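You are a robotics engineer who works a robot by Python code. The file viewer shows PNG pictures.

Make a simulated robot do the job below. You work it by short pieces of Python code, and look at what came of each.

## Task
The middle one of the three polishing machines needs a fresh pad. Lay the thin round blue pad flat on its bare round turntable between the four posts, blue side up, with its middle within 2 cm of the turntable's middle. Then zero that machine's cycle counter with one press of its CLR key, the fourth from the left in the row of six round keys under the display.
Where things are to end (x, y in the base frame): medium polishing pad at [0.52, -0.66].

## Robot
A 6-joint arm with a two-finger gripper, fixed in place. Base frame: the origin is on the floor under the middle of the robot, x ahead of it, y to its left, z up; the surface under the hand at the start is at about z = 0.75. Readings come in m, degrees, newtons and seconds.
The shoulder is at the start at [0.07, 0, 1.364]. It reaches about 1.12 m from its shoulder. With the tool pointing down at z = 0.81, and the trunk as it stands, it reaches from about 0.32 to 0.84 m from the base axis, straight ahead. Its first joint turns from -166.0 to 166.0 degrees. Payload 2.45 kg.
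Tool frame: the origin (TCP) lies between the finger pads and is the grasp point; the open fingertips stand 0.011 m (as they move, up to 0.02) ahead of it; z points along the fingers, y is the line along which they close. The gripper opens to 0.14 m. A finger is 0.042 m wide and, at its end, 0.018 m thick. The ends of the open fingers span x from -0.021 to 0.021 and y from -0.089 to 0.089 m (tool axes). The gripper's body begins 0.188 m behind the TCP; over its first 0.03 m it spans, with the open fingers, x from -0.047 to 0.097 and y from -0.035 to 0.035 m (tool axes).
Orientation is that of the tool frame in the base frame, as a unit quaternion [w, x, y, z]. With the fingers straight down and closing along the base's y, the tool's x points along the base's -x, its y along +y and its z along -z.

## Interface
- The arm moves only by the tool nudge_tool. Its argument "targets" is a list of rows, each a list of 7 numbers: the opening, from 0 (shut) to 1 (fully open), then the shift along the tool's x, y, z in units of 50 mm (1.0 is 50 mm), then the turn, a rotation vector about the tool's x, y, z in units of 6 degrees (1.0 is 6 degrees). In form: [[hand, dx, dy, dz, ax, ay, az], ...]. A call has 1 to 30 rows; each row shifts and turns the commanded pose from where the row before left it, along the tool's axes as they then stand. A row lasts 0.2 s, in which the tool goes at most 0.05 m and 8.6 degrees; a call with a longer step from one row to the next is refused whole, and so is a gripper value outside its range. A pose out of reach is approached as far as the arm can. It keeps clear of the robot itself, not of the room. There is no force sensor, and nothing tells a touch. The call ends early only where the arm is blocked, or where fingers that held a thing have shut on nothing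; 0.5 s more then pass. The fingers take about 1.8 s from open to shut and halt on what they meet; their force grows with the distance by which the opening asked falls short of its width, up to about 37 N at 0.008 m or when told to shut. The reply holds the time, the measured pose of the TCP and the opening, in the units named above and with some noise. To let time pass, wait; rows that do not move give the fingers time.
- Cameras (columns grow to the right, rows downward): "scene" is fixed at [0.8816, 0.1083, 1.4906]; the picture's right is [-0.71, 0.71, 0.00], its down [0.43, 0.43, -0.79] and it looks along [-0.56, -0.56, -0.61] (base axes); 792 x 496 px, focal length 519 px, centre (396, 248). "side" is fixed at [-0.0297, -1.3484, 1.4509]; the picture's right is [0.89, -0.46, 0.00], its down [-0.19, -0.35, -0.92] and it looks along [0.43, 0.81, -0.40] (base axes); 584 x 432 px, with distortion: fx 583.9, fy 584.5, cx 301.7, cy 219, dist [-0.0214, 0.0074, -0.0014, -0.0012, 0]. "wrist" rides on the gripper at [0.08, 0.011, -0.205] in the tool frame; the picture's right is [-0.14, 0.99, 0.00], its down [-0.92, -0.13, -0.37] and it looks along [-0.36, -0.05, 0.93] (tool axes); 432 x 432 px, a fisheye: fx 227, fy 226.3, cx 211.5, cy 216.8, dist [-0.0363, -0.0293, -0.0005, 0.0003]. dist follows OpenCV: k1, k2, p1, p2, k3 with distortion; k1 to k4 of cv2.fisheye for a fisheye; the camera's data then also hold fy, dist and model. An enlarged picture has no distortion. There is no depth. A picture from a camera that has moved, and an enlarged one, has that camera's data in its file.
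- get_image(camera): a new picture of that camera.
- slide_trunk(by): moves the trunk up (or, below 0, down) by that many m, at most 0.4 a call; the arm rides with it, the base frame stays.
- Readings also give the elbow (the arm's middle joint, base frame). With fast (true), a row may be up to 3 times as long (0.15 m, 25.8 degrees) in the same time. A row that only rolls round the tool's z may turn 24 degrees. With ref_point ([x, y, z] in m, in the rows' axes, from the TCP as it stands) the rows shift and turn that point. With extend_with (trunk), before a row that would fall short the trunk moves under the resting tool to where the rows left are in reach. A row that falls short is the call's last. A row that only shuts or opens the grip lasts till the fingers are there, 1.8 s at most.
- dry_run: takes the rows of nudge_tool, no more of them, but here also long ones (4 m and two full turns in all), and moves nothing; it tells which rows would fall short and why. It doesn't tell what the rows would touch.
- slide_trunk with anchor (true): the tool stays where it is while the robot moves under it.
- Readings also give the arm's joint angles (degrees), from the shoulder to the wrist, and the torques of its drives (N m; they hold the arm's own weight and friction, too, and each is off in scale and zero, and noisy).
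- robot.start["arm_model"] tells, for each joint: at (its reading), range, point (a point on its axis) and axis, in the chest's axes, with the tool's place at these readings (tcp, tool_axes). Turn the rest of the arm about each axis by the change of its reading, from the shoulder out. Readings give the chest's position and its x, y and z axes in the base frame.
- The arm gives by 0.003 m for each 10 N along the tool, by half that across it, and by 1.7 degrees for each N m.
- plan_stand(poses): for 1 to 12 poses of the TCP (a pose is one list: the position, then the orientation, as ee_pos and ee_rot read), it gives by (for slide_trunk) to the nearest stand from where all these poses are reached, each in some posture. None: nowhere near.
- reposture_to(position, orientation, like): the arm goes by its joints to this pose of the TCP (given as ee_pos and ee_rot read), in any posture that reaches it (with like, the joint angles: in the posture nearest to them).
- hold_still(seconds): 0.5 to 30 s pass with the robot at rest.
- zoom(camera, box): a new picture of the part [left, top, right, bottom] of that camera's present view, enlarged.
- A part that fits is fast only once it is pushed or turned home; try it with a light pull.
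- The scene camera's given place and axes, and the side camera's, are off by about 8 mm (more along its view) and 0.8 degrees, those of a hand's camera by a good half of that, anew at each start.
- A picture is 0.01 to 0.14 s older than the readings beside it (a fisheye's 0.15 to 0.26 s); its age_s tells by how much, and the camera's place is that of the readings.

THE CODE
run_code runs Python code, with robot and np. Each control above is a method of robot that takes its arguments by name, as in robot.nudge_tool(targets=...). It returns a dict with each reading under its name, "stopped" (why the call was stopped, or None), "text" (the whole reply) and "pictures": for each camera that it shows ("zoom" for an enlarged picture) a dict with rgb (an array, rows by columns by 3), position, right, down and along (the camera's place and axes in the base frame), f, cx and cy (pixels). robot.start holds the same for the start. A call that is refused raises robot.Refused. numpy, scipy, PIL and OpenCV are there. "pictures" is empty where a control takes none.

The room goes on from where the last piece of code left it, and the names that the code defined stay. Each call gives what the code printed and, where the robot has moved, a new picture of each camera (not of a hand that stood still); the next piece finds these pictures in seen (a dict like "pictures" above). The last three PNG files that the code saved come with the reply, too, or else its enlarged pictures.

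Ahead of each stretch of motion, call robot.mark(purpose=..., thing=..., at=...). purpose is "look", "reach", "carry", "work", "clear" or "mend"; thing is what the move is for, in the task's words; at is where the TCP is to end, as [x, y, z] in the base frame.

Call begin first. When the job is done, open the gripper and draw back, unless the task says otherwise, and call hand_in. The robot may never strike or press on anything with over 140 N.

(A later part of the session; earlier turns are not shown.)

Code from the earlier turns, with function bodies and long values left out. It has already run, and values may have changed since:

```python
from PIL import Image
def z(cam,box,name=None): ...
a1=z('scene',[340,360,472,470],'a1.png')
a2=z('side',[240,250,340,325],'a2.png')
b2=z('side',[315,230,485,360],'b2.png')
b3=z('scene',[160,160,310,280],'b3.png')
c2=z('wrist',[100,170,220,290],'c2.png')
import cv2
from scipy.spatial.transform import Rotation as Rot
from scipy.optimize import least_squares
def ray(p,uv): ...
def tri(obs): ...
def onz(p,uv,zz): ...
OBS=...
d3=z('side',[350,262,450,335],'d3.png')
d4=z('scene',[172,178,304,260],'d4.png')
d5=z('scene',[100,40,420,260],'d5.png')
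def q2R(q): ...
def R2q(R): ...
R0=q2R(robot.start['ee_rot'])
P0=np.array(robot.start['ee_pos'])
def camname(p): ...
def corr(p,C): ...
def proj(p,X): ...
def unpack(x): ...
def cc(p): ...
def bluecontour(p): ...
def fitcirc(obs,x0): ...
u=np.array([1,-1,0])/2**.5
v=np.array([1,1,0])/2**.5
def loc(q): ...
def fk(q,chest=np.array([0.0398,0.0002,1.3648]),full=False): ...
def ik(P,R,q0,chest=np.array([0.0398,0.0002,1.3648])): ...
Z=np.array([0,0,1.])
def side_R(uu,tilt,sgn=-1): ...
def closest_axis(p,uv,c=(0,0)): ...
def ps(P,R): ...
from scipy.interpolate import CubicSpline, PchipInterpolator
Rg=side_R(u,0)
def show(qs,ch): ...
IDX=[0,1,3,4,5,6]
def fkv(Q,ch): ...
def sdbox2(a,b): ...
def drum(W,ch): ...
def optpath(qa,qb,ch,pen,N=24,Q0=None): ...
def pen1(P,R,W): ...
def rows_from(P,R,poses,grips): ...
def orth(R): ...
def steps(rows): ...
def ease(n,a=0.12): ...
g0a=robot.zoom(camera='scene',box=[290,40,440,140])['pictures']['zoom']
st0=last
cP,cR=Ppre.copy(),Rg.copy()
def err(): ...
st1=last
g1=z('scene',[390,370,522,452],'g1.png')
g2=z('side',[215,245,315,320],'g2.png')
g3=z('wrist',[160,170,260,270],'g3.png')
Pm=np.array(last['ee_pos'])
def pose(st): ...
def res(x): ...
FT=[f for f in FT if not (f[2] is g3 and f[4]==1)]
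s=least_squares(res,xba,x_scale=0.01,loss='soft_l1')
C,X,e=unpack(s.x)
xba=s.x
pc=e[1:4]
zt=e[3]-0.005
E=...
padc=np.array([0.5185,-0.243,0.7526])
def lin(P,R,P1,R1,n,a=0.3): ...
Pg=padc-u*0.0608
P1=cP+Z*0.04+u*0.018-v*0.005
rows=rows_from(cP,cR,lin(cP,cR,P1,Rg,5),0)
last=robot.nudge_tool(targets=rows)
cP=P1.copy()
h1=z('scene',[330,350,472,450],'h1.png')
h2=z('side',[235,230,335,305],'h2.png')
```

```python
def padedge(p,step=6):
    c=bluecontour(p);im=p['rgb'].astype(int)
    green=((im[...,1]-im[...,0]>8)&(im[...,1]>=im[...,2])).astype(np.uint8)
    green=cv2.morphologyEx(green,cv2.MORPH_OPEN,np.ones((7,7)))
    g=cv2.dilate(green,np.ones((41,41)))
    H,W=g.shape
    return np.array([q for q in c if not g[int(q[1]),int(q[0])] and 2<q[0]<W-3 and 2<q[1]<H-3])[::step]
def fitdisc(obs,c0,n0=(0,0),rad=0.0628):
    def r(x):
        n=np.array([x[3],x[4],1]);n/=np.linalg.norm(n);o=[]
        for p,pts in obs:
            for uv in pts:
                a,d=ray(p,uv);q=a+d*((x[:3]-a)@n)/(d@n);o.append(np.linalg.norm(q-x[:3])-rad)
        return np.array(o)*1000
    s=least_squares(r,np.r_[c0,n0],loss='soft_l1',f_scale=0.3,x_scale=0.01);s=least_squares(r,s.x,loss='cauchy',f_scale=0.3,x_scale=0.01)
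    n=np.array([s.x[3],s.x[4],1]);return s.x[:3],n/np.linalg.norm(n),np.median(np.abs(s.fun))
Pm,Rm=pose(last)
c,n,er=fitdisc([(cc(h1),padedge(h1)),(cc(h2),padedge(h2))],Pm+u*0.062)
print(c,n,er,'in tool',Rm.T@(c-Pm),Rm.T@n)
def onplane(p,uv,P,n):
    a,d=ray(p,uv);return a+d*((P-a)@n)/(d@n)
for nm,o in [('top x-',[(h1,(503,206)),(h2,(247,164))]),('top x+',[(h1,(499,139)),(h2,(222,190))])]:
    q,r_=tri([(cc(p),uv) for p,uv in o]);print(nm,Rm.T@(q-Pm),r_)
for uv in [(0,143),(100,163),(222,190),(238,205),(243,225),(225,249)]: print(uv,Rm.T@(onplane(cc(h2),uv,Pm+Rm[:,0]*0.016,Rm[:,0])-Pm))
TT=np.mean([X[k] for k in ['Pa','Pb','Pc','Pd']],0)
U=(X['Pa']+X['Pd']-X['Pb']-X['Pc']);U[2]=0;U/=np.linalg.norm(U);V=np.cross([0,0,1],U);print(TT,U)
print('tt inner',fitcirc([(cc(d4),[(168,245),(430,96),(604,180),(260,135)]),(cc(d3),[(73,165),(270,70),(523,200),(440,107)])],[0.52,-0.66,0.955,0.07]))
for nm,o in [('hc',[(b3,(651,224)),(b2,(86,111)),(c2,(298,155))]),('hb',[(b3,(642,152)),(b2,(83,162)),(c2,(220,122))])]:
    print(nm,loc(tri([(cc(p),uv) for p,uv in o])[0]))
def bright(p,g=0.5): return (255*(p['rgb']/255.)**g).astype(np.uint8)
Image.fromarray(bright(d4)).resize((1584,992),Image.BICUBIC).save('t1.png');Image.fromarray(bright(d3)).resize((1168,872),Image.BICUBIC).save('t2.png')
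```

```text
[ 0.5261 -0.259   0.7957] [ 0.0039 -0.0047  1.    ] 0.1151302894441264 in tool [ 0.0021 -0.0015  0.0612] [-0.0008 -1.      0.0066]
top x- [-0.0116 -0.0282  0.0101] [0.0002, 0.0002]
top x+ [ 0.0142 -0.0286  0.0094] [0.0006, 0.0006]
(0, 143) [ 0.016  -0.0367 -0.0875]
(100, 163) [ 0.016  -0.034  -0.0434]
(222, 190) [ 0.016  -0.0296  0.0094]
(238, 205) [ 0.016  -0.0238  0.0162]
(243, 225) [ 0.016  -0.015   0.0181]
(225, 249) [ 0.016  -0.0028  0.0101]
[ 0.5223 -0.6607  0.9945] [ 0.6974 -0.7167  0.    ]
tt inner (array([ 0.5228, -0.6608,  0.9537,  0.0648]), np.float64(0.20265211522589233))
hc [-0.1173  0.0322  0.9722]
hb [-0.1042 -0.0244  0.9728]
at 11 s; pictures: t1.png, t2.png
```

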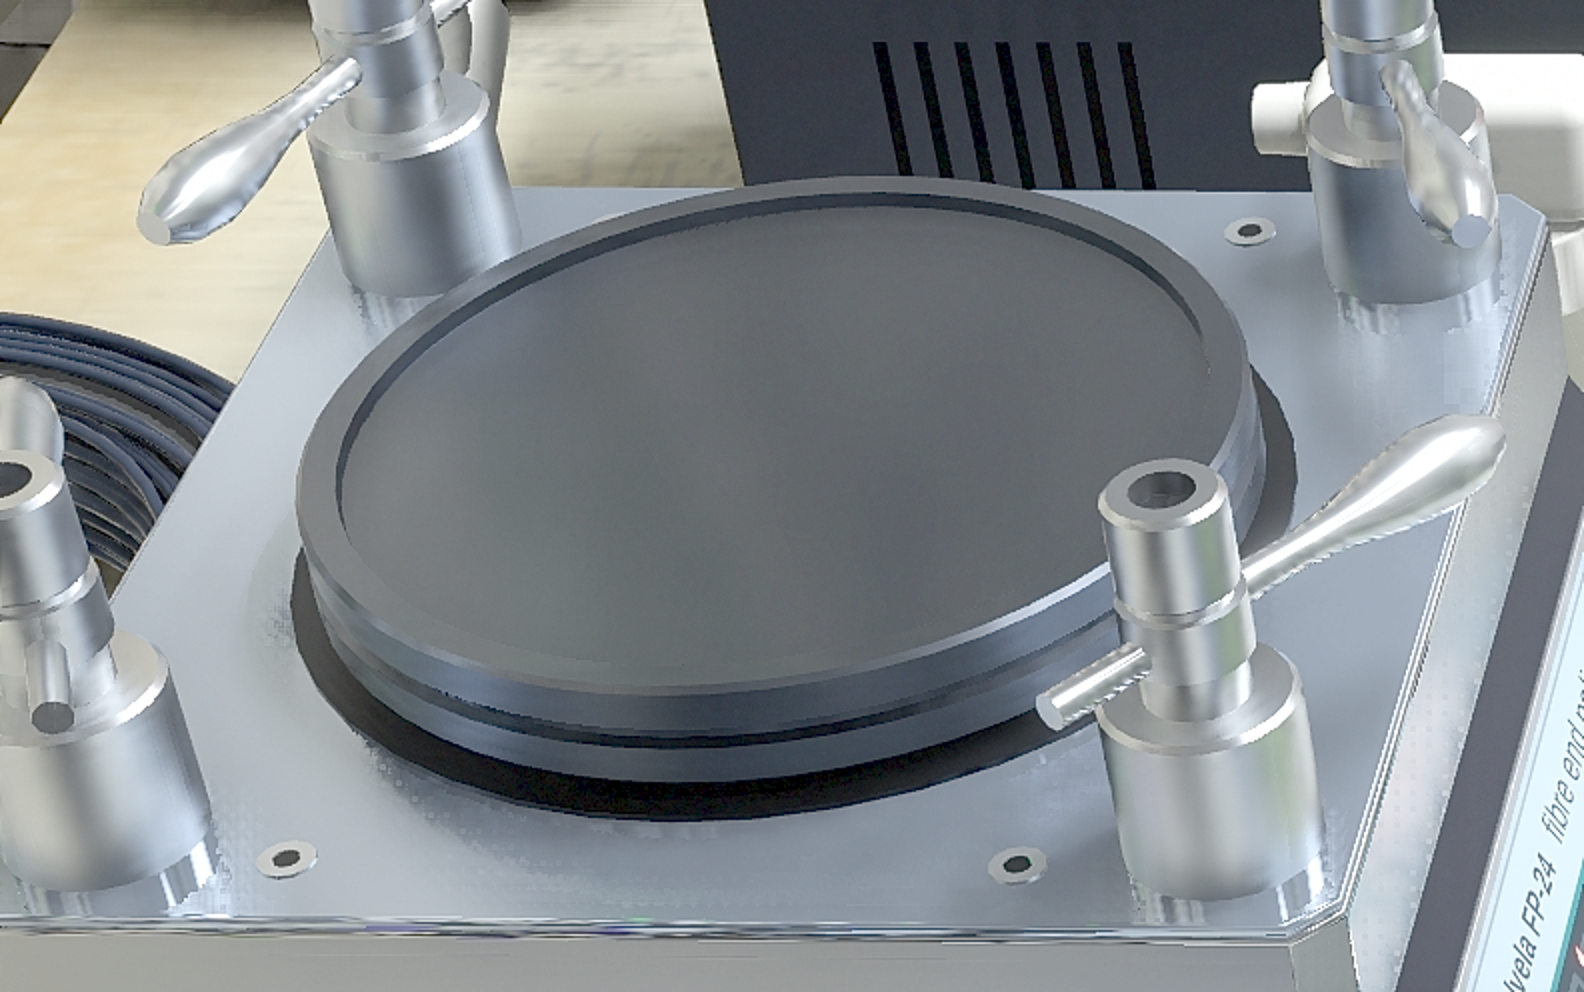

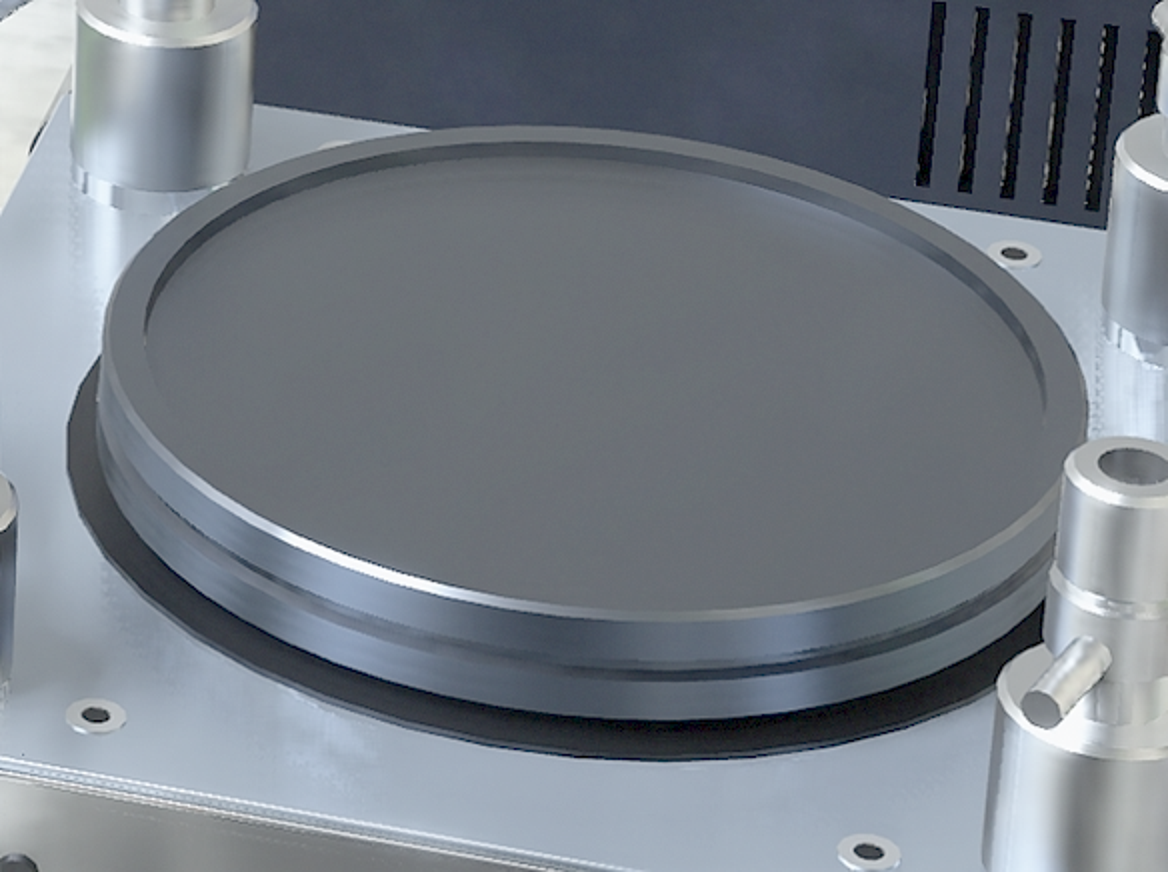

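```python
i1=z('side',[170,235,290,300],'i1.png')
i2=z('scene',[410,350,580,440],'i2.png')
W0=cc(robot.start['pictures']['wrist'])
def fray(p,uv):
    K=np.array([[p['f'],0,p['cx']],[0,p['fy'],p['cy']],[0,0,1]])
    a=cv2.fisheye.undistortPoints(np.array([[uv]],float),K,np.array(p['dist']))[0,0]
    d=p['right']*a[0]+p['down']*a[1]+p['along'];return p['position'],d/np.linalg.norm(d)
for uv in [(120,387),(270,386)]:
    o,d=fray(W0,uv);o=R0.T@(o-P0);d=R0.T@d
    print([o+d*(xx-o[0])/d[0] for xx in (0.02,0.025)])
for nm,o in [('rear up x+',(h2,(145,233),0.016)),('rear low x+',(h2,(146,260),0.016)),('rear up x-',(h1,(611,258),-0.016)),('rear low x-',(h1,(608,283),-0.016))]:
    print(nm,Rm.T@(onplane(cc(o[0]),o[1],Pm+Rm[:,0]*o[2],Rm[:,0])-Pm))
Ps,Rs=pose(st0)
for uv in [(552,392),(530,428),(492,405),(545,300),(520,100)]: print(uv,Rs.T@(onplane(cc(g0a),uv,Ps-Rs[:,0]*0.014,Rs[:,0])-Ps))
Ps,Rs=pose(st1)
for uv in [(226,131),(0,112),(240,150),(243,170),(228,184),(225,298),(243,306),(240,325),(222,337),(0,290)]: print(uv,Rs.T@(onplane(cc(g2),uv,Ps+Rs[:,0]*0.015,Rs[:,0])-Ps))
```

```text
i1.png (436, 584, 3) {'position': array([-0.0297, -1.3484,  1.4509]), 'right': array([ 0.8859, -0.4639,  0.    ]), 'down': array([-0.1851, -0.3535, -0.9169]), 'along': array([ 0.4253,  0.8123, -0.3991]), 'f': 2838.4, 'cx': 640.8, 'cy': -17.8, 'age_s': 0.092}
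i2.png (496, 792, 3) {'position': array([0.8816, 0.1083, 1.4906]), 'right': array([-0.7082,  0.706 ,  0.    ]), 'down': array([ 0.4332,  0.4346, -0.7896]), 'along': array([-0.5575, -0.5592, -0.6136]), 'f': 2416.3, 'cx': -65.2, 'cy': -436.8, 'age_s': 0.094}
[array([ 0.02  , -0.0212, -0.1796]), array([ 0.025 , -0.0182, -0.1816])]
[array([ 0.02  ,  0.0233, -0.1792]), array([ 0.025 ,  0.0227, -0.1812])]
rear up x+ [ 0.016  -0.0047 -0.0247]
rear low x+ [ 0.016   0.0078 -0.0247]
rear up x- [-0.016  -0.0079 -0.0244]
rear low x- [-0.016   0.0051 -0.0242]
(552, 392) [-0.014   0.0953 -0.0056]
(530, 428) [-0.014   0.0864  0.0082]
(492, 405) [-0.014   0.0707  0.006 ]
(545, 300) [-0.014   0.0925 -0.0317]
(520, 100) [-0.014   0.0831 -0.0843]
(226, 131) [ 0.015  -0.0506  0.0094]
(0, 112) [ 0.015  -0.0438 -0.0932]
(240, 150) [ 0.015  -0.0427  0.0153]
(243, 170) [ 0.015  -0.0335  0.0163]
(228, 184) [ 0.015  -0.0258  0.0093]
(225, 298) [0.015  0.0292 0.0057]
(243, 306) [0.015  0.0317 0.0138]
(240, 325) [0.015  0.0412 0.0121]
(222, 337) [0.015  0.0486 0.0036]
(0, 290) [ 0.015   0.0434 -0.0993]
at 11 s; pictures: i1.png, i2.png
```

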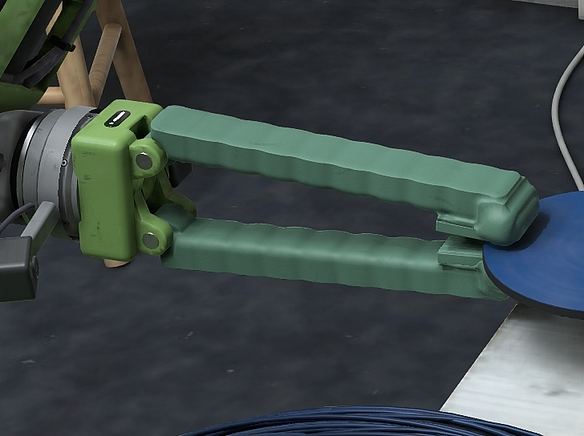

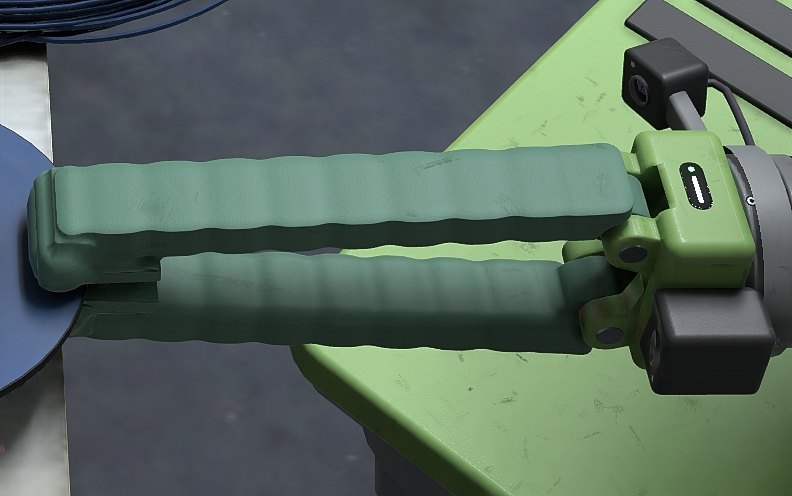

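```python
TC=np.array([0.5225,-0.6607,0.0]);TT=TC.copy()
def W_(l): return TC+U*l[0]+V*l[1]+Z*l[2]
PROF=np.array([(0.0064,-0.0245),(0.0025,0.009),(0.005,0.016),(0.011,0.0195),(0.021,0.018),(0.0285,0.0098),(0.033,-0.043),(0.037,-0.09)])
def prof(w):
    a=np.arcsin((w-0.005)/2/0.192);d=PROF-[0.021,-0.18]
    return np.c_[0.021+d[:,0]*np.cos(a)+d[:,1]*np.sin(a),-0.18-d[:,0]*np.sin(a)+d[:,1]*np.cos(a)]
padT=np.array([0.0021,0.001,0.0612])
T=33;Rp=side_R(U,T)
farT=padT+[0,0.0029,0.0635]
Pp=W_([0.0637,0,0.9512])-Rp@farT;print(loc(Pp))
for w in (0.005,0.03,0.06,0.08,0.09,0.1):
    pts=np.array([loc(Pp+Rp@np.r_[0,q]) for q in prof(w)])[:6][:,[0,2]]
    d=pts-[0.0637,0.9512];print(w,np.round(pts*1000-[0,951]).astype(int).tolist(),'dist',np.round(np.linalg.norm(d,axis=1)*1000).tolist())
print('hanging tool',loc(tri([(cc(d5),(232,160)),(cc(b2),(548,207))])[0]))
ch=np.array(last['chest position'])
Ph=Pp+Z*0.012-U*0.002
qh,_=ik(Ph,Rp,[64,73,0,108,-18,-76,-90],ch)
th=np.linspace(0,2*np.pi,12,endpoint=False)
BODY=np.vstack([padT+np.c_[0.0635*np.cos(th),0*th,0.0635*np.sin(th)],[padT],[[sx*0.02,0.03,zz] for sx in(-1,1) for zz in (0.01,-0.03,-0.07,-0.12)]])
OB=np.array([W_(l) for l in [(-0.081,0.079,0.99),(-0.081,-0.079,0.99),(0.081,0.079,0.99),(0.081,-0.079,0.99),(-0.115,0.036,0.972),(-0.1,0.055,0.972),(-0.103,-0.028,0.972)]])
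def clear2(P,R):
    B=P[:,None]+np.einsum('nij,kj->nki',R,BODY)
    d=B[:,:,None]-OB[None,None];dp=np.hypot(np.linalg.norm(d[...,:2],axis=-1),np.maximum(d[...,2],0)).min(-1)-0.01
    def box(c,hu,hv,top):
        l=np.stack([np.abs((B-c)@U)-hu,np.abs((B-c)@V)-hv,B[...,2]-top],-1);return np.linalg.norm(np.maximum(l,0),axis=-1)+np.minimum(l.max(-1),0)
    return dp,box(W_([-0.02,0,0]),0.13,0.105,0.935),box(np.array([0.814,-0.378,0])-U*0.02,0.13,0.105,1.0)
def pen2(P,R,W):
    dp,b1_,b2_=clear2(P,R);m=np.minimum(0.045,0.025+0.3*np.linalg.norm(P-Ph,axis=1))[:,None]
    roll=R[:,2,0]
    return np.r_[np.maximum(m-dp,0).ravel()*.5,np.maximum(m-b1_,0).ravel()*.5,np.maximum(0.05-b2_,0).ravel()*.5,roll*0.03]
qa=np.array(last['joint angles'])
cs_=CubicSpline([0,0.4,0.8,1],[cP,np.array([0.485,-0.36,0.99]),Ph+Z*0.06+V*0.05-U*0.02,Ph])
Qi=[qa]
for t in np.linspace(0,1,21)[1:]: Qi.append(ik(cs_(t),side_R(U,T*t),Qi[-1],ch)[0])
Q2=optpath(qa,qh,ch,pen2,N=20,Q0=np.array(Qi)[:,IDX]);show(Q2,ch)
P_,R_,_=fkv(Q2[:,IDX],ch);print([a.min(1).round(3) for a in clear2(P_,R_)])
```

```text
[-0.0388  0.0021  1.0224]
0.005 [[-63, 79], [-33, 64], [-28, 58], [-28, 52], [-35, 44], [-46, 42]] dist [149.0, 116.0, 109.0, 105.0, 108.0, 118.0]
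0.03 [[-68, 71], [-39, 54], [-35, 47], [-35, 41], [-42, 33], [-54, 32]] dist [149.0, 115.0, 109.0, 107.0, 111.0, 122.0]
0.06 [[-75, 60], [-47, 41], [-43, 35], [-45, 28], [-52, 21], [-63, 21]] dist [151.0, 118.0, 112.0, 112.0, 118.0, 129.0]
0.08 [[-80, 54], [-53, 33], [-50, 26], [-51, 20], [-59, 14], [-70, 14]] dist [153.0, 121.0, 116.0, 117.0, 124.0, 135.0]
0.09 [[-82, 51], [-56, 29], [-53, 22], [-55, 16], [-63, 10], [-74, 11]] dist [154.0, 123.0, 119.0, 120.0, 127.0, 138.0]
0.1 [[-85, 47], [-59, 25], [-57, 19], [-59, 12], [-67, 6], [-78, 7]] dist [156.0, 126.0, 122.0, 123.0, 131.0, 142.0]
hanging tool [ 0.121  -0.1793  1.0727]
[  -3  109    0  106   54 -113  -62] P [ 0.482 -0.216  0.794] uv [-0.045 -0.006] wr 0.216 0.793 tilt 0 yaw -45
[   0  106    0  109   55 -113  -62] P [ 0.487 -0.238  0.819] uv [-0.026 -0.019] wr 0.234 0.812 tilt -1 yaw -48
[   3  102    0  112   54 -113  -63] P [ 0.489 -0.258  0.844] uv [-0.01  -0.032] wr 0.247 0.837 tilt -1 yaw -51
[   5   98    0  116   53 -113  -64] P [ 0.489 -0.277  0.87 ] uv [ 0.003 -0.045] wr 0.256 0.864 tilt -1 yaw -53
[   9   94    0  120   51 -113  -65] P [ 0.489 -0.295  0.896] uv [ 0.015 -0.058] wr 0.264 0.894 tilt 0 yaw -54
[  12   89    0  124   48 -113  -67] P [ 0.49  -0.312  0.923] uv [ 0.029 -0.069] wr 0.271 0.924 tilt 0 yaw -55
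[  15   85    0  127   45 -112  -69] P [ 0.493 -0.328  0.949] uv [ 0.042 -0.078] wr 0.279 0.955 tilt 1 yaw -55
[  18   80    0  130   41 -112  -71] P [ 0.497 -0.345  0.974] uv [ 0.057 -0.087] wr 0.288 0.984 tilt 2 yaw -55
[  22   75    0  133   36 -110  -74] P [ 0.501 -0.362  0.997] uv [ 0.072 -0.097] wr 0.296 1.013 tilt 3 yaw -55
[  25   71    0  135   32 -108  -77] P [ 0.504 -0.381  1.018] uv [ 0.087 -0.108] wr 0.305 1.04 tilt 4 yaw -55
[  29   66    0  136   27 -105  -80] P [ 0.506 -0.401  1.037] uv [ 0.103 -0.12 ] wr 0.315 1.065 tilt 5 yaw -55
[  33   62    0  137   22 -101  -83] P [ 0.507 -0.422  1.052] uv [ 0.118 -0.135] wr 0.326 1.088 tilt 7 yaw -54
[ 37  58   0 137  17 -96 -86] P [ 0.507 -0.445  1.063] uv [ 0.135 -0.151] wr 0.338 1.11 tilt 8 yaw -54
[ 41  54   0 136  12 -90 -88] P [ 0.506 -0.469  1.071] uv [ 0.151 -0.169] wr 0.352 1.129 tilt 11 yaw -53
[ 45  51   0 135   7 -83 -89] P [ 0.504 -0.493  1.076] uv [ 0.167 -0.187] wr 0.368 1.147 tilt 13 yaw -53
[ 49  49   0 133   3 -77 -90] P [ 0.503 -0.518  1.078] uv [ 0.183 -0.205] wr 0.387 1.163 tilt 15 yaw -52
[ 52  47   0 130  -2 -69 -89] P [ 0.501 -0.542  1.077] uv [ 0.199 -0.224] wr 0.408 1.177 tilt 18 yaw -50
[ 55  46   0 127  -7 -62 -88] P [ 0.499 -0.566  1.073] uv [ 0.215 -0.242] wr 0.431 1.188 tilt 21 yaw -49
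[ 58  46   0 123 -12 -54 -87] P [ 0.498 -0.588  1.063] uv [ 0.23  -0.259] wr 0.457 1.197 tilt 25 yaw -48
[ 60  46   0 118 -16 -46 -84] P [ 0.497 -0.61   1.049] uv [ 0.244 -0.274] wr 0.484 1.203 tilt 29 yaw -47
[ 61  47   0 113 -21 -38 -82] P [ 0.496 -0.63   1.034] uv [ 0.257 -0.29 ] wr 0.513 1.209 tilt 33 yaw -46
[array([0.216, 0.191, 0.168, 0.148, 0.129, 0.111, 0.095, 0.079, 0.062, 0.049, 0.044, 0.044, 0.049, 0.059, 0.063, 0.058, 0.049, 0.042, 0.039, 0.037,
       0.04 ]), array([0.159, 0.135, 0.114, 0.095, 0.077, 0.06 , 0.045, 0.045, 0.059, 0.077, 0.092, 0.095, 0.099, 0.104, 0.109, 0.109, 0.102, 0.091, 0.074, 0.053,
       0.031]), array([0.076, 0.061, 0.051, 0.052, 0.048, 0.049, 0.054, 0.054, 0.059, 0.07 , 0.086, 0.104, 0.122, 0.139, 0.156, 0.172, 0.186, 0.2  , 0.212, 0.224,
       0.238])]
at 11 s; pictures: none, as the robot has not moved
```

```python
cP=np.array(last['ee_pos'])
def qposes(Q,n,Pa,Ra,Pb,Rb,a=0.15):
    cs=CubicSpline(np.linspace(0,1,len(Q)),Q);p0,r0=fk(Q[0],ch);p1,r1=fk(Q[-1],ch);out=[]
    for t in ease(n,a):
        p,r=fk(cs(t),ch);out.append((p+(Pa-p0)*(1-t)+(Pb-p1)*t,orth(r)))
    out[-1]=(Pb,Rb);return out
rows=rows_from(cP,cR,qposes(Q2,26,cP,cR,Ph,Rp,0.2),0)
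dr=robot.dry_run(targets=rows)['text'];print(steps(rows),dr)
if dr.startswith('every row'):
    robot.mark(purpose='carry',thing='blue pad',at=list(map(float,Ph)))
    last=robot.nudge_tool(targets=rows);print(last['text']);cP,cR=Ph.copy(),Rp.copy();err()
    st4=last
    j1=z('scene',[165,150,315,260],'j1.png')
    j2=z('side',[335,235,455,335],'j2.png')
    j3=z('wrist',[160,130,290,260],'j3.png')
```

```text
(np.float64(28.793598260922288), np.float64(3.486218746977208)) every row is in reach
time: 16.4
ee_pos: [0.4946, -0.6319, 1.0323]
ee_rot: [0.18, -0.332, 0.813, -0.442]
width: 0.005
joint angles: [61.7, 47.5, 0.0, 113.1, -21.8, -38.6, -81.5]
joint torques: [0.8, -27.8, 0.64, -7.43, 0.31, -1.57, 0.02]
elbow: [0.2289, -0.2949, 1.5539]
joints allow a turn about the tool's z of: [250.0, -90.0]
trunk travel left (down, up): [-0.114, 0.116]
chest position: [0.0392, -0.0008, 1.3035]
chest axes: [[1.0, 0.0, 0.0], [0.0, 1.0, 0.0001], [0.0, -0.0001, 1.0]]
err mm [-0.9812 -1.8759 -2.0873] deg [ 0.044  -0.1294 -0.1392]
j1.png (496, 792, 3) {'position': array([0.8816, 0.1083, 1.4906]), 'right': array([-0.7082,  0.706 ,  0.    ]), 'down': array([ 0.4332,  0.4346, -0.7896]), 'along': array([-0.5575, -0.5592, -0.6136]), 'f': 2338.6, 'cx': 1099.4, 'cy': 441.9, 'age_s': 0.113}
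j2.png (436, 584, 3) {'position': array([-0.0297, -1.3484,  1.4509]), 'right': array([ 0.8859, -0.4639,  0.    ]), 'down': array([-0.1851, -0.3535, -0.9169]), 'along': array([ 0.4253,  0.8123, -0.3991]), 'f': 2537.8, 'cx': -114.9, 'cy': -69.5, 'age_s': 0.11}
j3.png (432, 432, 3) {'position': array([ 0.3124, -0.5618,  1.1335]), 'right': array([-0.2802,  0.4811, -0.8306]), 'down': array([0.4903, 0.8157, 0.307 ]), 'along': array([ 0.8253, -0.3212, -0.4644]), 'f': 683.9, 'cx': 168.0, 'cy': 293.0, 'age_s': 0.181}
at 16 s; pictures: scene, wrist, side, j1.png, j2.png, j3.png
```

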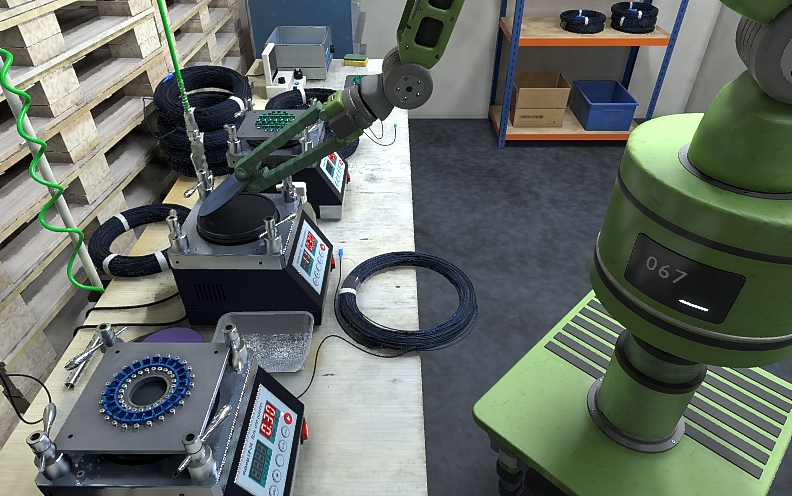

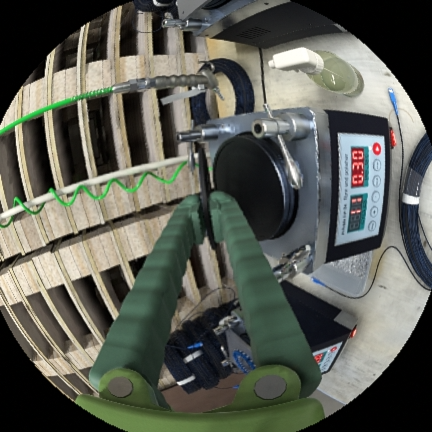

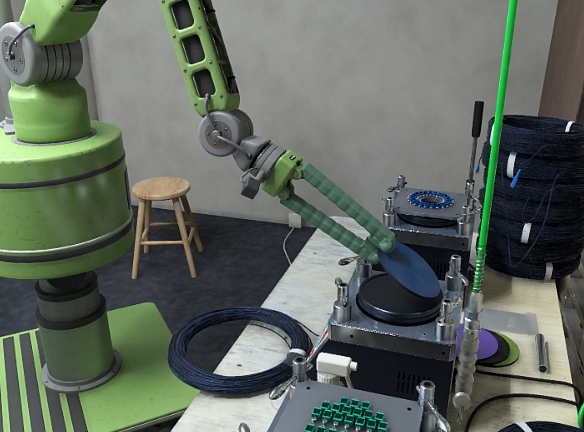

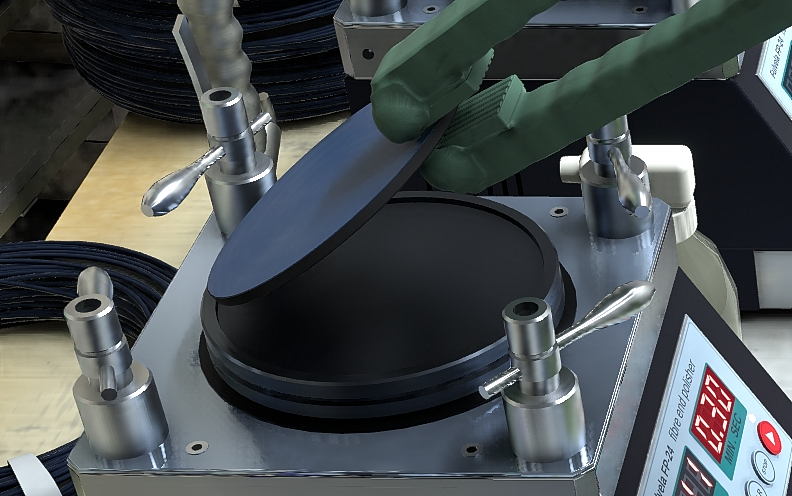

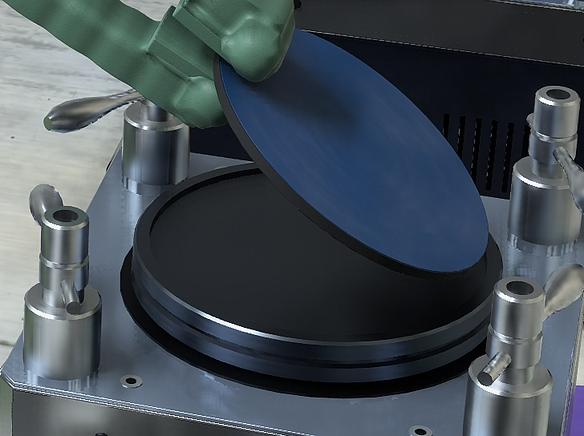

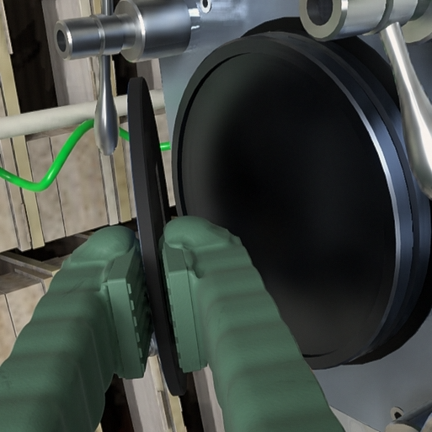

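```python
def zz(cam,box): return robot.zoom(camera=cam,box=box)['pictures']['zoom']
k1=zz('scene',[172,168,304,250]);k2=zz('side',[350,240,450,320]);k3=zz('wrist',[315,135,415,245]);k4=zz('wrist',[165,95,325,255])
Pm,Rm=pose(last)
tha=np.linspace(0,2*np.pi,90)
def circ(c,n,r):
    a=np.cross(n,V);a/=np.linalg.norm(a);b=np.cross(n,a);return c+r*(np.cos(tha)[:,None]*a+np.sin(tha)[:,None]*b)
def overlay(p,curves,name,sc=2,g=0.6):
    im=cv2.resize(bright(p,g),None,fx=sc,fy=sc,interpolation=cv2.INTER_CUBIC)
    for pts,col in curves:
        for q in np.atleast_2d(proj(cc(p),pts)): cv2.circle(im,(int(round((q[0]+.5)*sc-.5)),int(round((q[1]+.5)*sc-.5))),1,col,-1)
    Image.fromarray(im).save(name)
ctop=Pm+Rm@np.array([0.0021,-0.0015,0.0612]);nn=Rm@np.array([-0.0008,-1,0.0066])
cur=[(circ(ctop,nn,0.0632),(255,0,0)),(circ(W_([0,0,0.9537]),Z,0.065),(255,255,0)),(circ(W_([0,0,0.9537]),Z,0.071),(0,255,0))]
overlay(k1,cur,'o1.png');overlay(k2,cur,'o2.png');overlay(j3,cur,'o3.png')
print(loc(ctop),loc(Pm+Rm@farT))
```

```text
[ 0.0121 -0.0019  1.0003] [ 0.0624 -0.0017  0.9612]
at 16 s; pictures: o1.png, o2.png, o3.png
```

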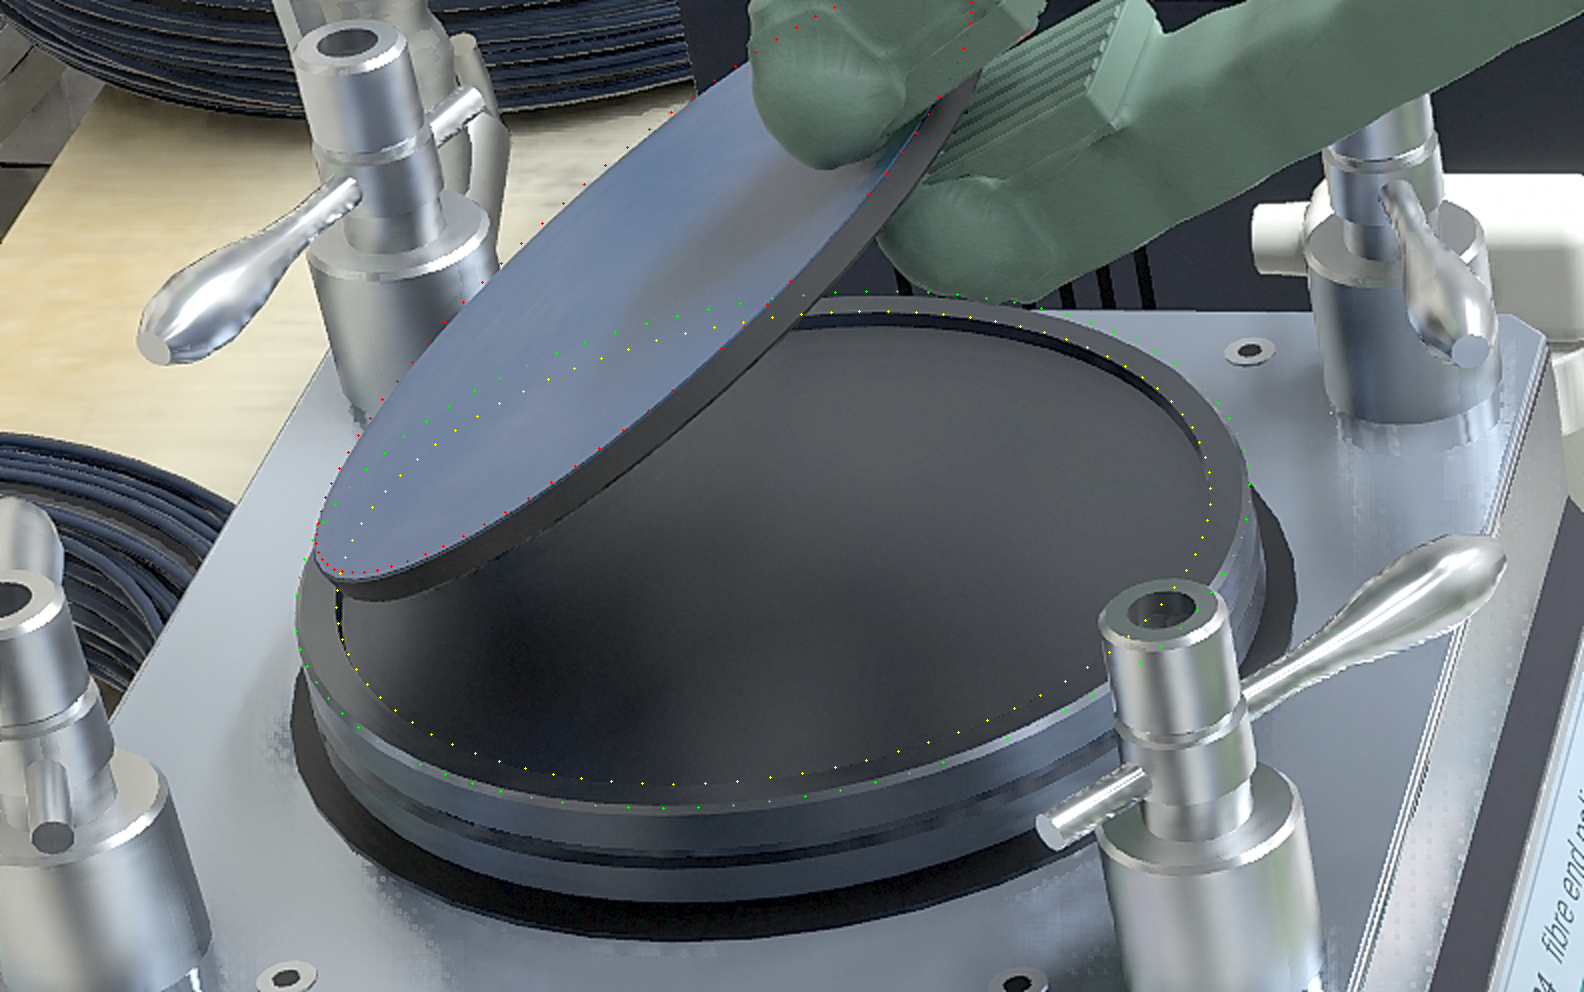

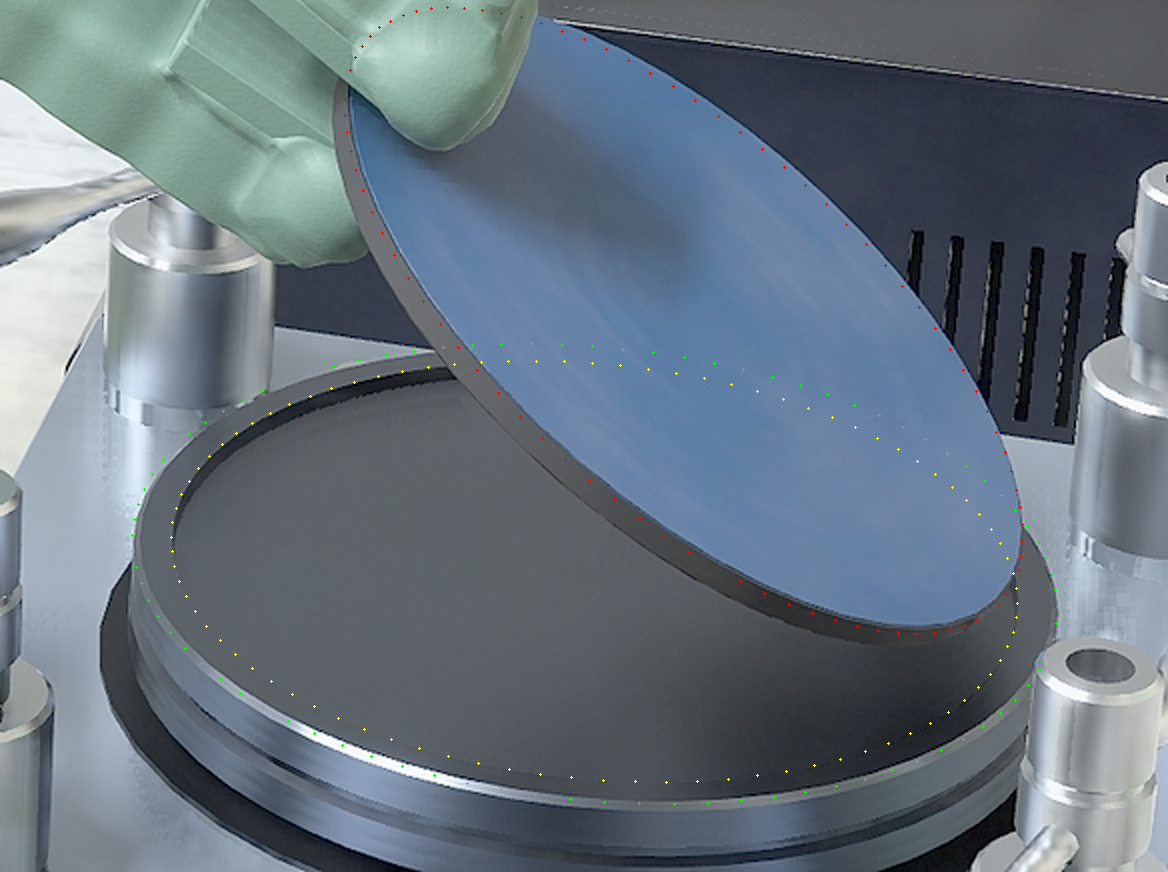

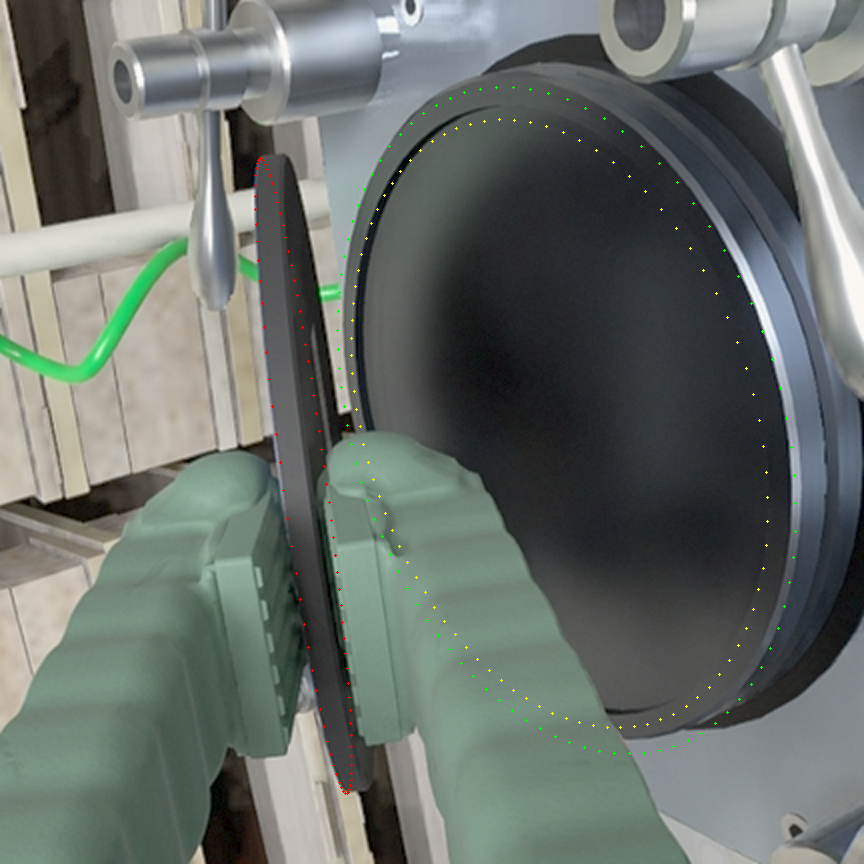

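```python
overlay(k3,[(np.array([X[k] for k in ['SPD','plus','minus','CLR','STOP','play','TL','TR','BL','BR']]),(255,0,255))],'o1.png',g=1)
overlay(k4,[(np.array([X[k] for k in ['Pa','Pb','Pc','Pd','sb','sd']]),(255,0,255))],'o2.png',g=0.8)
print({k:(proj(cc(k3),X[k])*2+.5).round(1).tolist() for k in ['SPD','plus','minus','CLR','STOP','play','TL','TR','BL','BR']})
print({k:(proj(cc(k4),X[k])*2+.5).round(1).tolist() for k in ['Pa','Pb','Pc','Pd','sb','sd']})
```

```text
{'SPD': [308.4, 654.3], 'plus': [320.6, 592.2], 'minus': [334.8, 525.6], 'CLR': [350.2, 454.8], 'STOP': [365.9, 377.2], 'play': [382.1, 295.7], 'TL': [93.5, 728.3], 'TR': [143.1, 260.8], 'BL': [348.7, 696.3], 'BR': [463.7, 214.4]}
{'Pa': [77.7, 326.1], 'Pb': [448.5, 282.2], 'Pc': [486.1, 985.2], 'Pd': [159.7, 771.3], 'sb': [550.6, 228.7], 'sd': [335.7, 753.9]}
at 16 s; pictures: o1.png, o2.png
```

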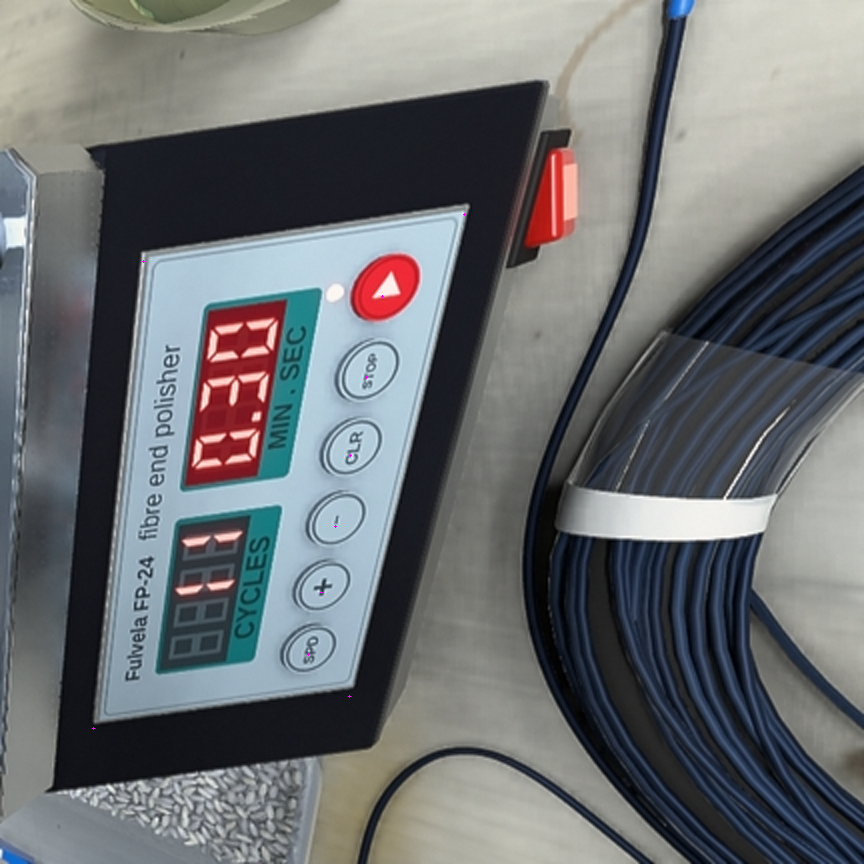

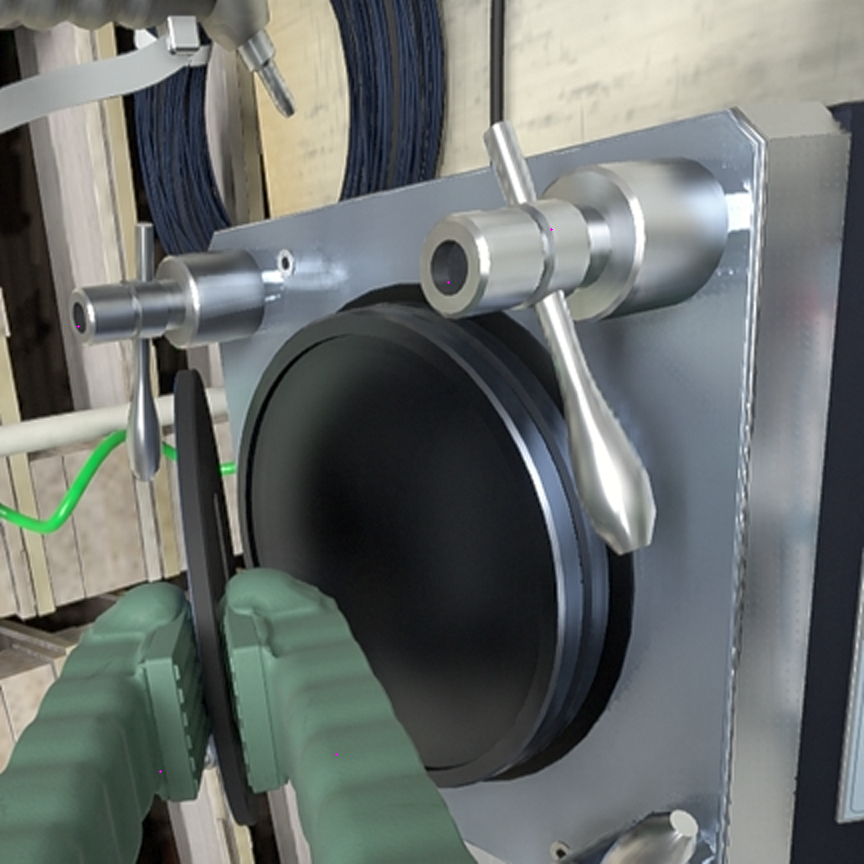

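```python
def hf(uv): return ((uv[0]-.5)/2,(uv[1]-.5)/2)
for k,uv in {'SPD':(310,649),'plus':(323,586),'minus':(337,518),'CLR':(353,447),'STOP':(370,369),'play':(388,287),'TL':(94,722),'TR':(143,252),'BL':(352,689),'BR':(469,205)}.items(): OBS[k].append((k3,hf(uv)))
OBS['Pa']+=[(k4,hf((80,314))),(j3,hf((122,80)))];OBS['Pb']+=[(k4,hf((449,267)))]
print(k3['position'],k4['position'],j3['position'],Pm+Rm@np.array([0.08,0.011,-0.205]))
s=least_squares(res,xba,x_scale=0.01,loss='soft_l1',f_scale=2);C,X,e=unpack(s.x);xba=s.x
print(s.cost,e);print(C[:,:3],np.degrees(C[:,3:]))
for k in ['Pa','Pb','Pc','Pd','SPD','minus','CLR','STOP','TL','TR','BL','BR','sb','sd']: print(k,X[k],loc(X[k]),[np.round(proj(cc(p),X[k])-uv,1).tolist() for p,uv in OBS[k]])
ttf=fitcirc([(cc(d4),[(168,245),(430,96),(604,180),(260,135)]),(cc(d3),[(73,165),(270,70),(523,200),(440,107)])],[0.52,-0.66,0.955,0.07]);print(ttf,loc(ttf[0][:3]))
pk1=[hf(q) for q in [(750,64),(600,176),(470,303),(370,430),(316,548),(350,578),(500,518),(650,412),(800,273),(880,180)]]
pk2=[hf(q) for q in [(552,18),(700,95),(850,220),(970,380),(1022,530),(990,607),(910,625),(750,580),(600,478),(470,350),(380,210),(350,100)]]
c,n,er=fitdisc([(cc(k1),pk1),(cc(k2),pk2)],ctop,nn[:2]/nn[2],rad=0.063);print(loc(c),n@U,n@V,er,'model',loc(ctop),nn@U,nn@V)
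```

```text
[ 0.3124 -0.5618  1.1335] [ 0.3124 -0.5618  1.1335] [ 0.3124 -0.5618  1.1335] [ 0.313  -0.5606  1.1347]
25.715202552660568 [ 0.9939  0.5184 -0.2437  0.7548  0.0629  0.0157  0.0623 -0.0271  0.0161  0.0251 -0.0243]
[[-0.0034  0.0039  0.0044]
 [ 0.0024  0.0007 -0.0017]
 [ 0.0038 -0.0011 -0.0021]] [[ 0.2032  0.4647  0.2178]
 [ 0.6997 -0.0316  0.2498]
 [ 0.1725 -0.1913  0.4106]]
Pa [ 0.5198 -0.7761  0.9935] [ 0.0808 -0.0824  0.9935] [[-0.5, -0.1], [-1.3, 0.7], [-1.4, -0.7], [-0.9, 1.5], [-0.4, 0.5]]
Pb [ 0.4073 -0.6586  0.994 ] [-0.0818 -0.0811  0.994 ] [[0.3, -0.1], [-0.1, 0.7], [-0.7, -0.3], [-0.2, 0.7]]
Pc [ 0.5211 -0.5487  0.9941] [-0.0813  0.0771  0.9941] [[-0.4, -0.0], [-0.4, 0.3], [0.3, -0.2]]
Pd [ 0.6343 -0.6658  0.9939] [0.0816 0.0766 0.9939] [[1.1, 0.6], [1.1, -0.8], [-0.8, 0.2]]
SPD [ 0.4612 -0.5222  0.8322] [-0.142   0.0526  0.8322] [[-0.0, -0.1], [0.1, 0.7], [0.6, -0.4]]
minus [ 0.4302 -0.5523  0.8324] [-0.1421  0.0094  0.8324] [[-0.3, 0.2], [-0.3, -0.2], [0.4, 0.1]]
CLR [ 0.4147 -0.5671  0.8322] [-0.1423 -0.012   0.8322] [[-0.4, -0.2], [0.3, -0.3], [0.1, 0.0]]
STOP [ 0.3989 -0.5824  0.8321] [-0.1423 -0.034   0.8321] [[-0.0, -0.3], [0.4, -0.1], [-0.2, -0.1]]
TL [ 0.4986 -0.5356  0.8883] [-0.1063  0.0701  0.8883] [[-0.4, -0.1], [-0.0, -0.1], [0.6, 0.2]]
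TR [ 0.3951 -0.6351  0.8882] [-0.1072 -0.0735  0.8882] [[-0.5, -0.2], [0.1, -0.1], [0.6, 0.1]]
BL [ 0.469  -0.5035  0.8157] [-0.15    0.0713  0.8157] [[0.8, 0.2], [-1.1, 1.3], [0.1, 0.1]]
BR [ 0.3649 -0.6034  0.8158] [-0.151  -0.073   0.8158] [[0.5, 0.1], [0.1, 0.3], [-0.3, -0.3]]
sb [ 0.4222 -0.6838  0.9328] [-0.0533 -0.088   0.9328] [[-0.4, 0.0], [-0.3, 0.0]]
sd [ 0.6197 -0.6409  0.9328] [0.0536 0.0835 0.9328] [[-0.2, -0.0], [0.0, -0.2], [0.1, -1.0]]
(array([ 0.5211, -0.6623,  0.953 ,  0.0649]), np.float64(0.18981964665402556)) [ 0.0002 -0.0021  0.953 ]
[ 0.012  -0.0016  0.9996] 0.5545579307496862 -0.001990469073192385 0.2146084768471085 model [ 0.0121 -0.0019  1.0003] 0.549526952771163 0.0032435173399123405
at 16 s; pictures: none, as the robot has not moved
```

```python
TC=np.array([0.5208,-0.6623,0.0]);TT=TC.copy()
U=(X['Pa']+X['Pd']-X['Pb']-X['Pc']);U[2]=0;U/=np.linalg.norm(U);V=np.cross([0,0,1],U)
cP=Pm+np.array([-0.0002,-0.0002,-0.0007])
P1=cP+U*0.0013-V*0.0004-Z*0.0094
rows=rows_from(cP,cR,lin(cP,cR,P1,cR,4),0)+[[0.45,0,0,0,0,0,0]]
robot.mark(purpose='carry',thing='blue pad',at=list(map(float,P1)))
last=robot.nudge_tool(targets=rows);print(last['text']);cP=P1.copy();err()
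k1=z('scene',[172,168,304,250],'k1.png');k2=z('side',[345,245,450,325],'k2.png');k5=z('wrist',[175,120,305,250],'k5.png')
```

```text
time: 18.3
ee_pos: [0.4965, -0.632, 1.0224]
ee_rot: [0.181, -0.33, 0.814, -0.442]
width: 0.0627
joint angles: [61.5, 48.6, 0.0, 112.5, -21.3, -39.1, -81.9]
joint torques: [1.32, -27.55, 0.58, -7.34, 0.24, -1.49, -0.02]
elbow: [0.2317, -0.2974, 1.5468]
joints allow a turn about the tool's z of: [250.0, -90.0]
trunk travel left (down, up): [-0.114, 0.116]
chest position: [0.0393, -0.0007, 1.3035]
chest axes: [[1.0, 0.0, 0.0], [0.0, 1.0, 0.0], [0.0, 0.0, 1.0]]
err mm [1.4866 1.314  0.2   ] deg [ 0.0723 -0.1007  0.1361]
k1.png (496, 792, 3) {'position': array([0.8816, 0.1083, 1.4906]), 'right': array([-0.7082,  0.706 ,  0.    ]), 'down': array([ 0.4332,  0.4346, -0.7896]), 'along': array([-0.5575, -0.5592, -0.6136]), 'f': 3111.9, 'cx': 1344.0, 'cy': 482.0, 'age_s': 0.114}
k2.png (436, 584, 3) {'position': array([-0.0297, -1.3484,  1.4509]), 'right': array([ 0.8859, -0.4639,  0.    ]), 'down': array([-0.1851, -0.3535, -0.9169]), 'along': array([ 0.4253,  0.8123, -0.3991]), 'f': 3171.6, 'cx': -229.8, 'cy': -141.3, 'age_s': 0.111}
k5.png (432, 432, 3) {'position': array([ 0.3143, -0.5603,  1.1241]), 'right': array([-0.2789,  0.4828, -0.8302]), 'down': array([0.4916, 0.8143, 0.3084]), 'along': array([ 0.825 , -0.3221, -0.4645]), 'f': 658.9, 'cx': 115.8, 'cy': 327.5, 'age_s': 0.182}
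at 18 s; pictures: scene, wrist, side, k1.png, k2.png, k5.png
```

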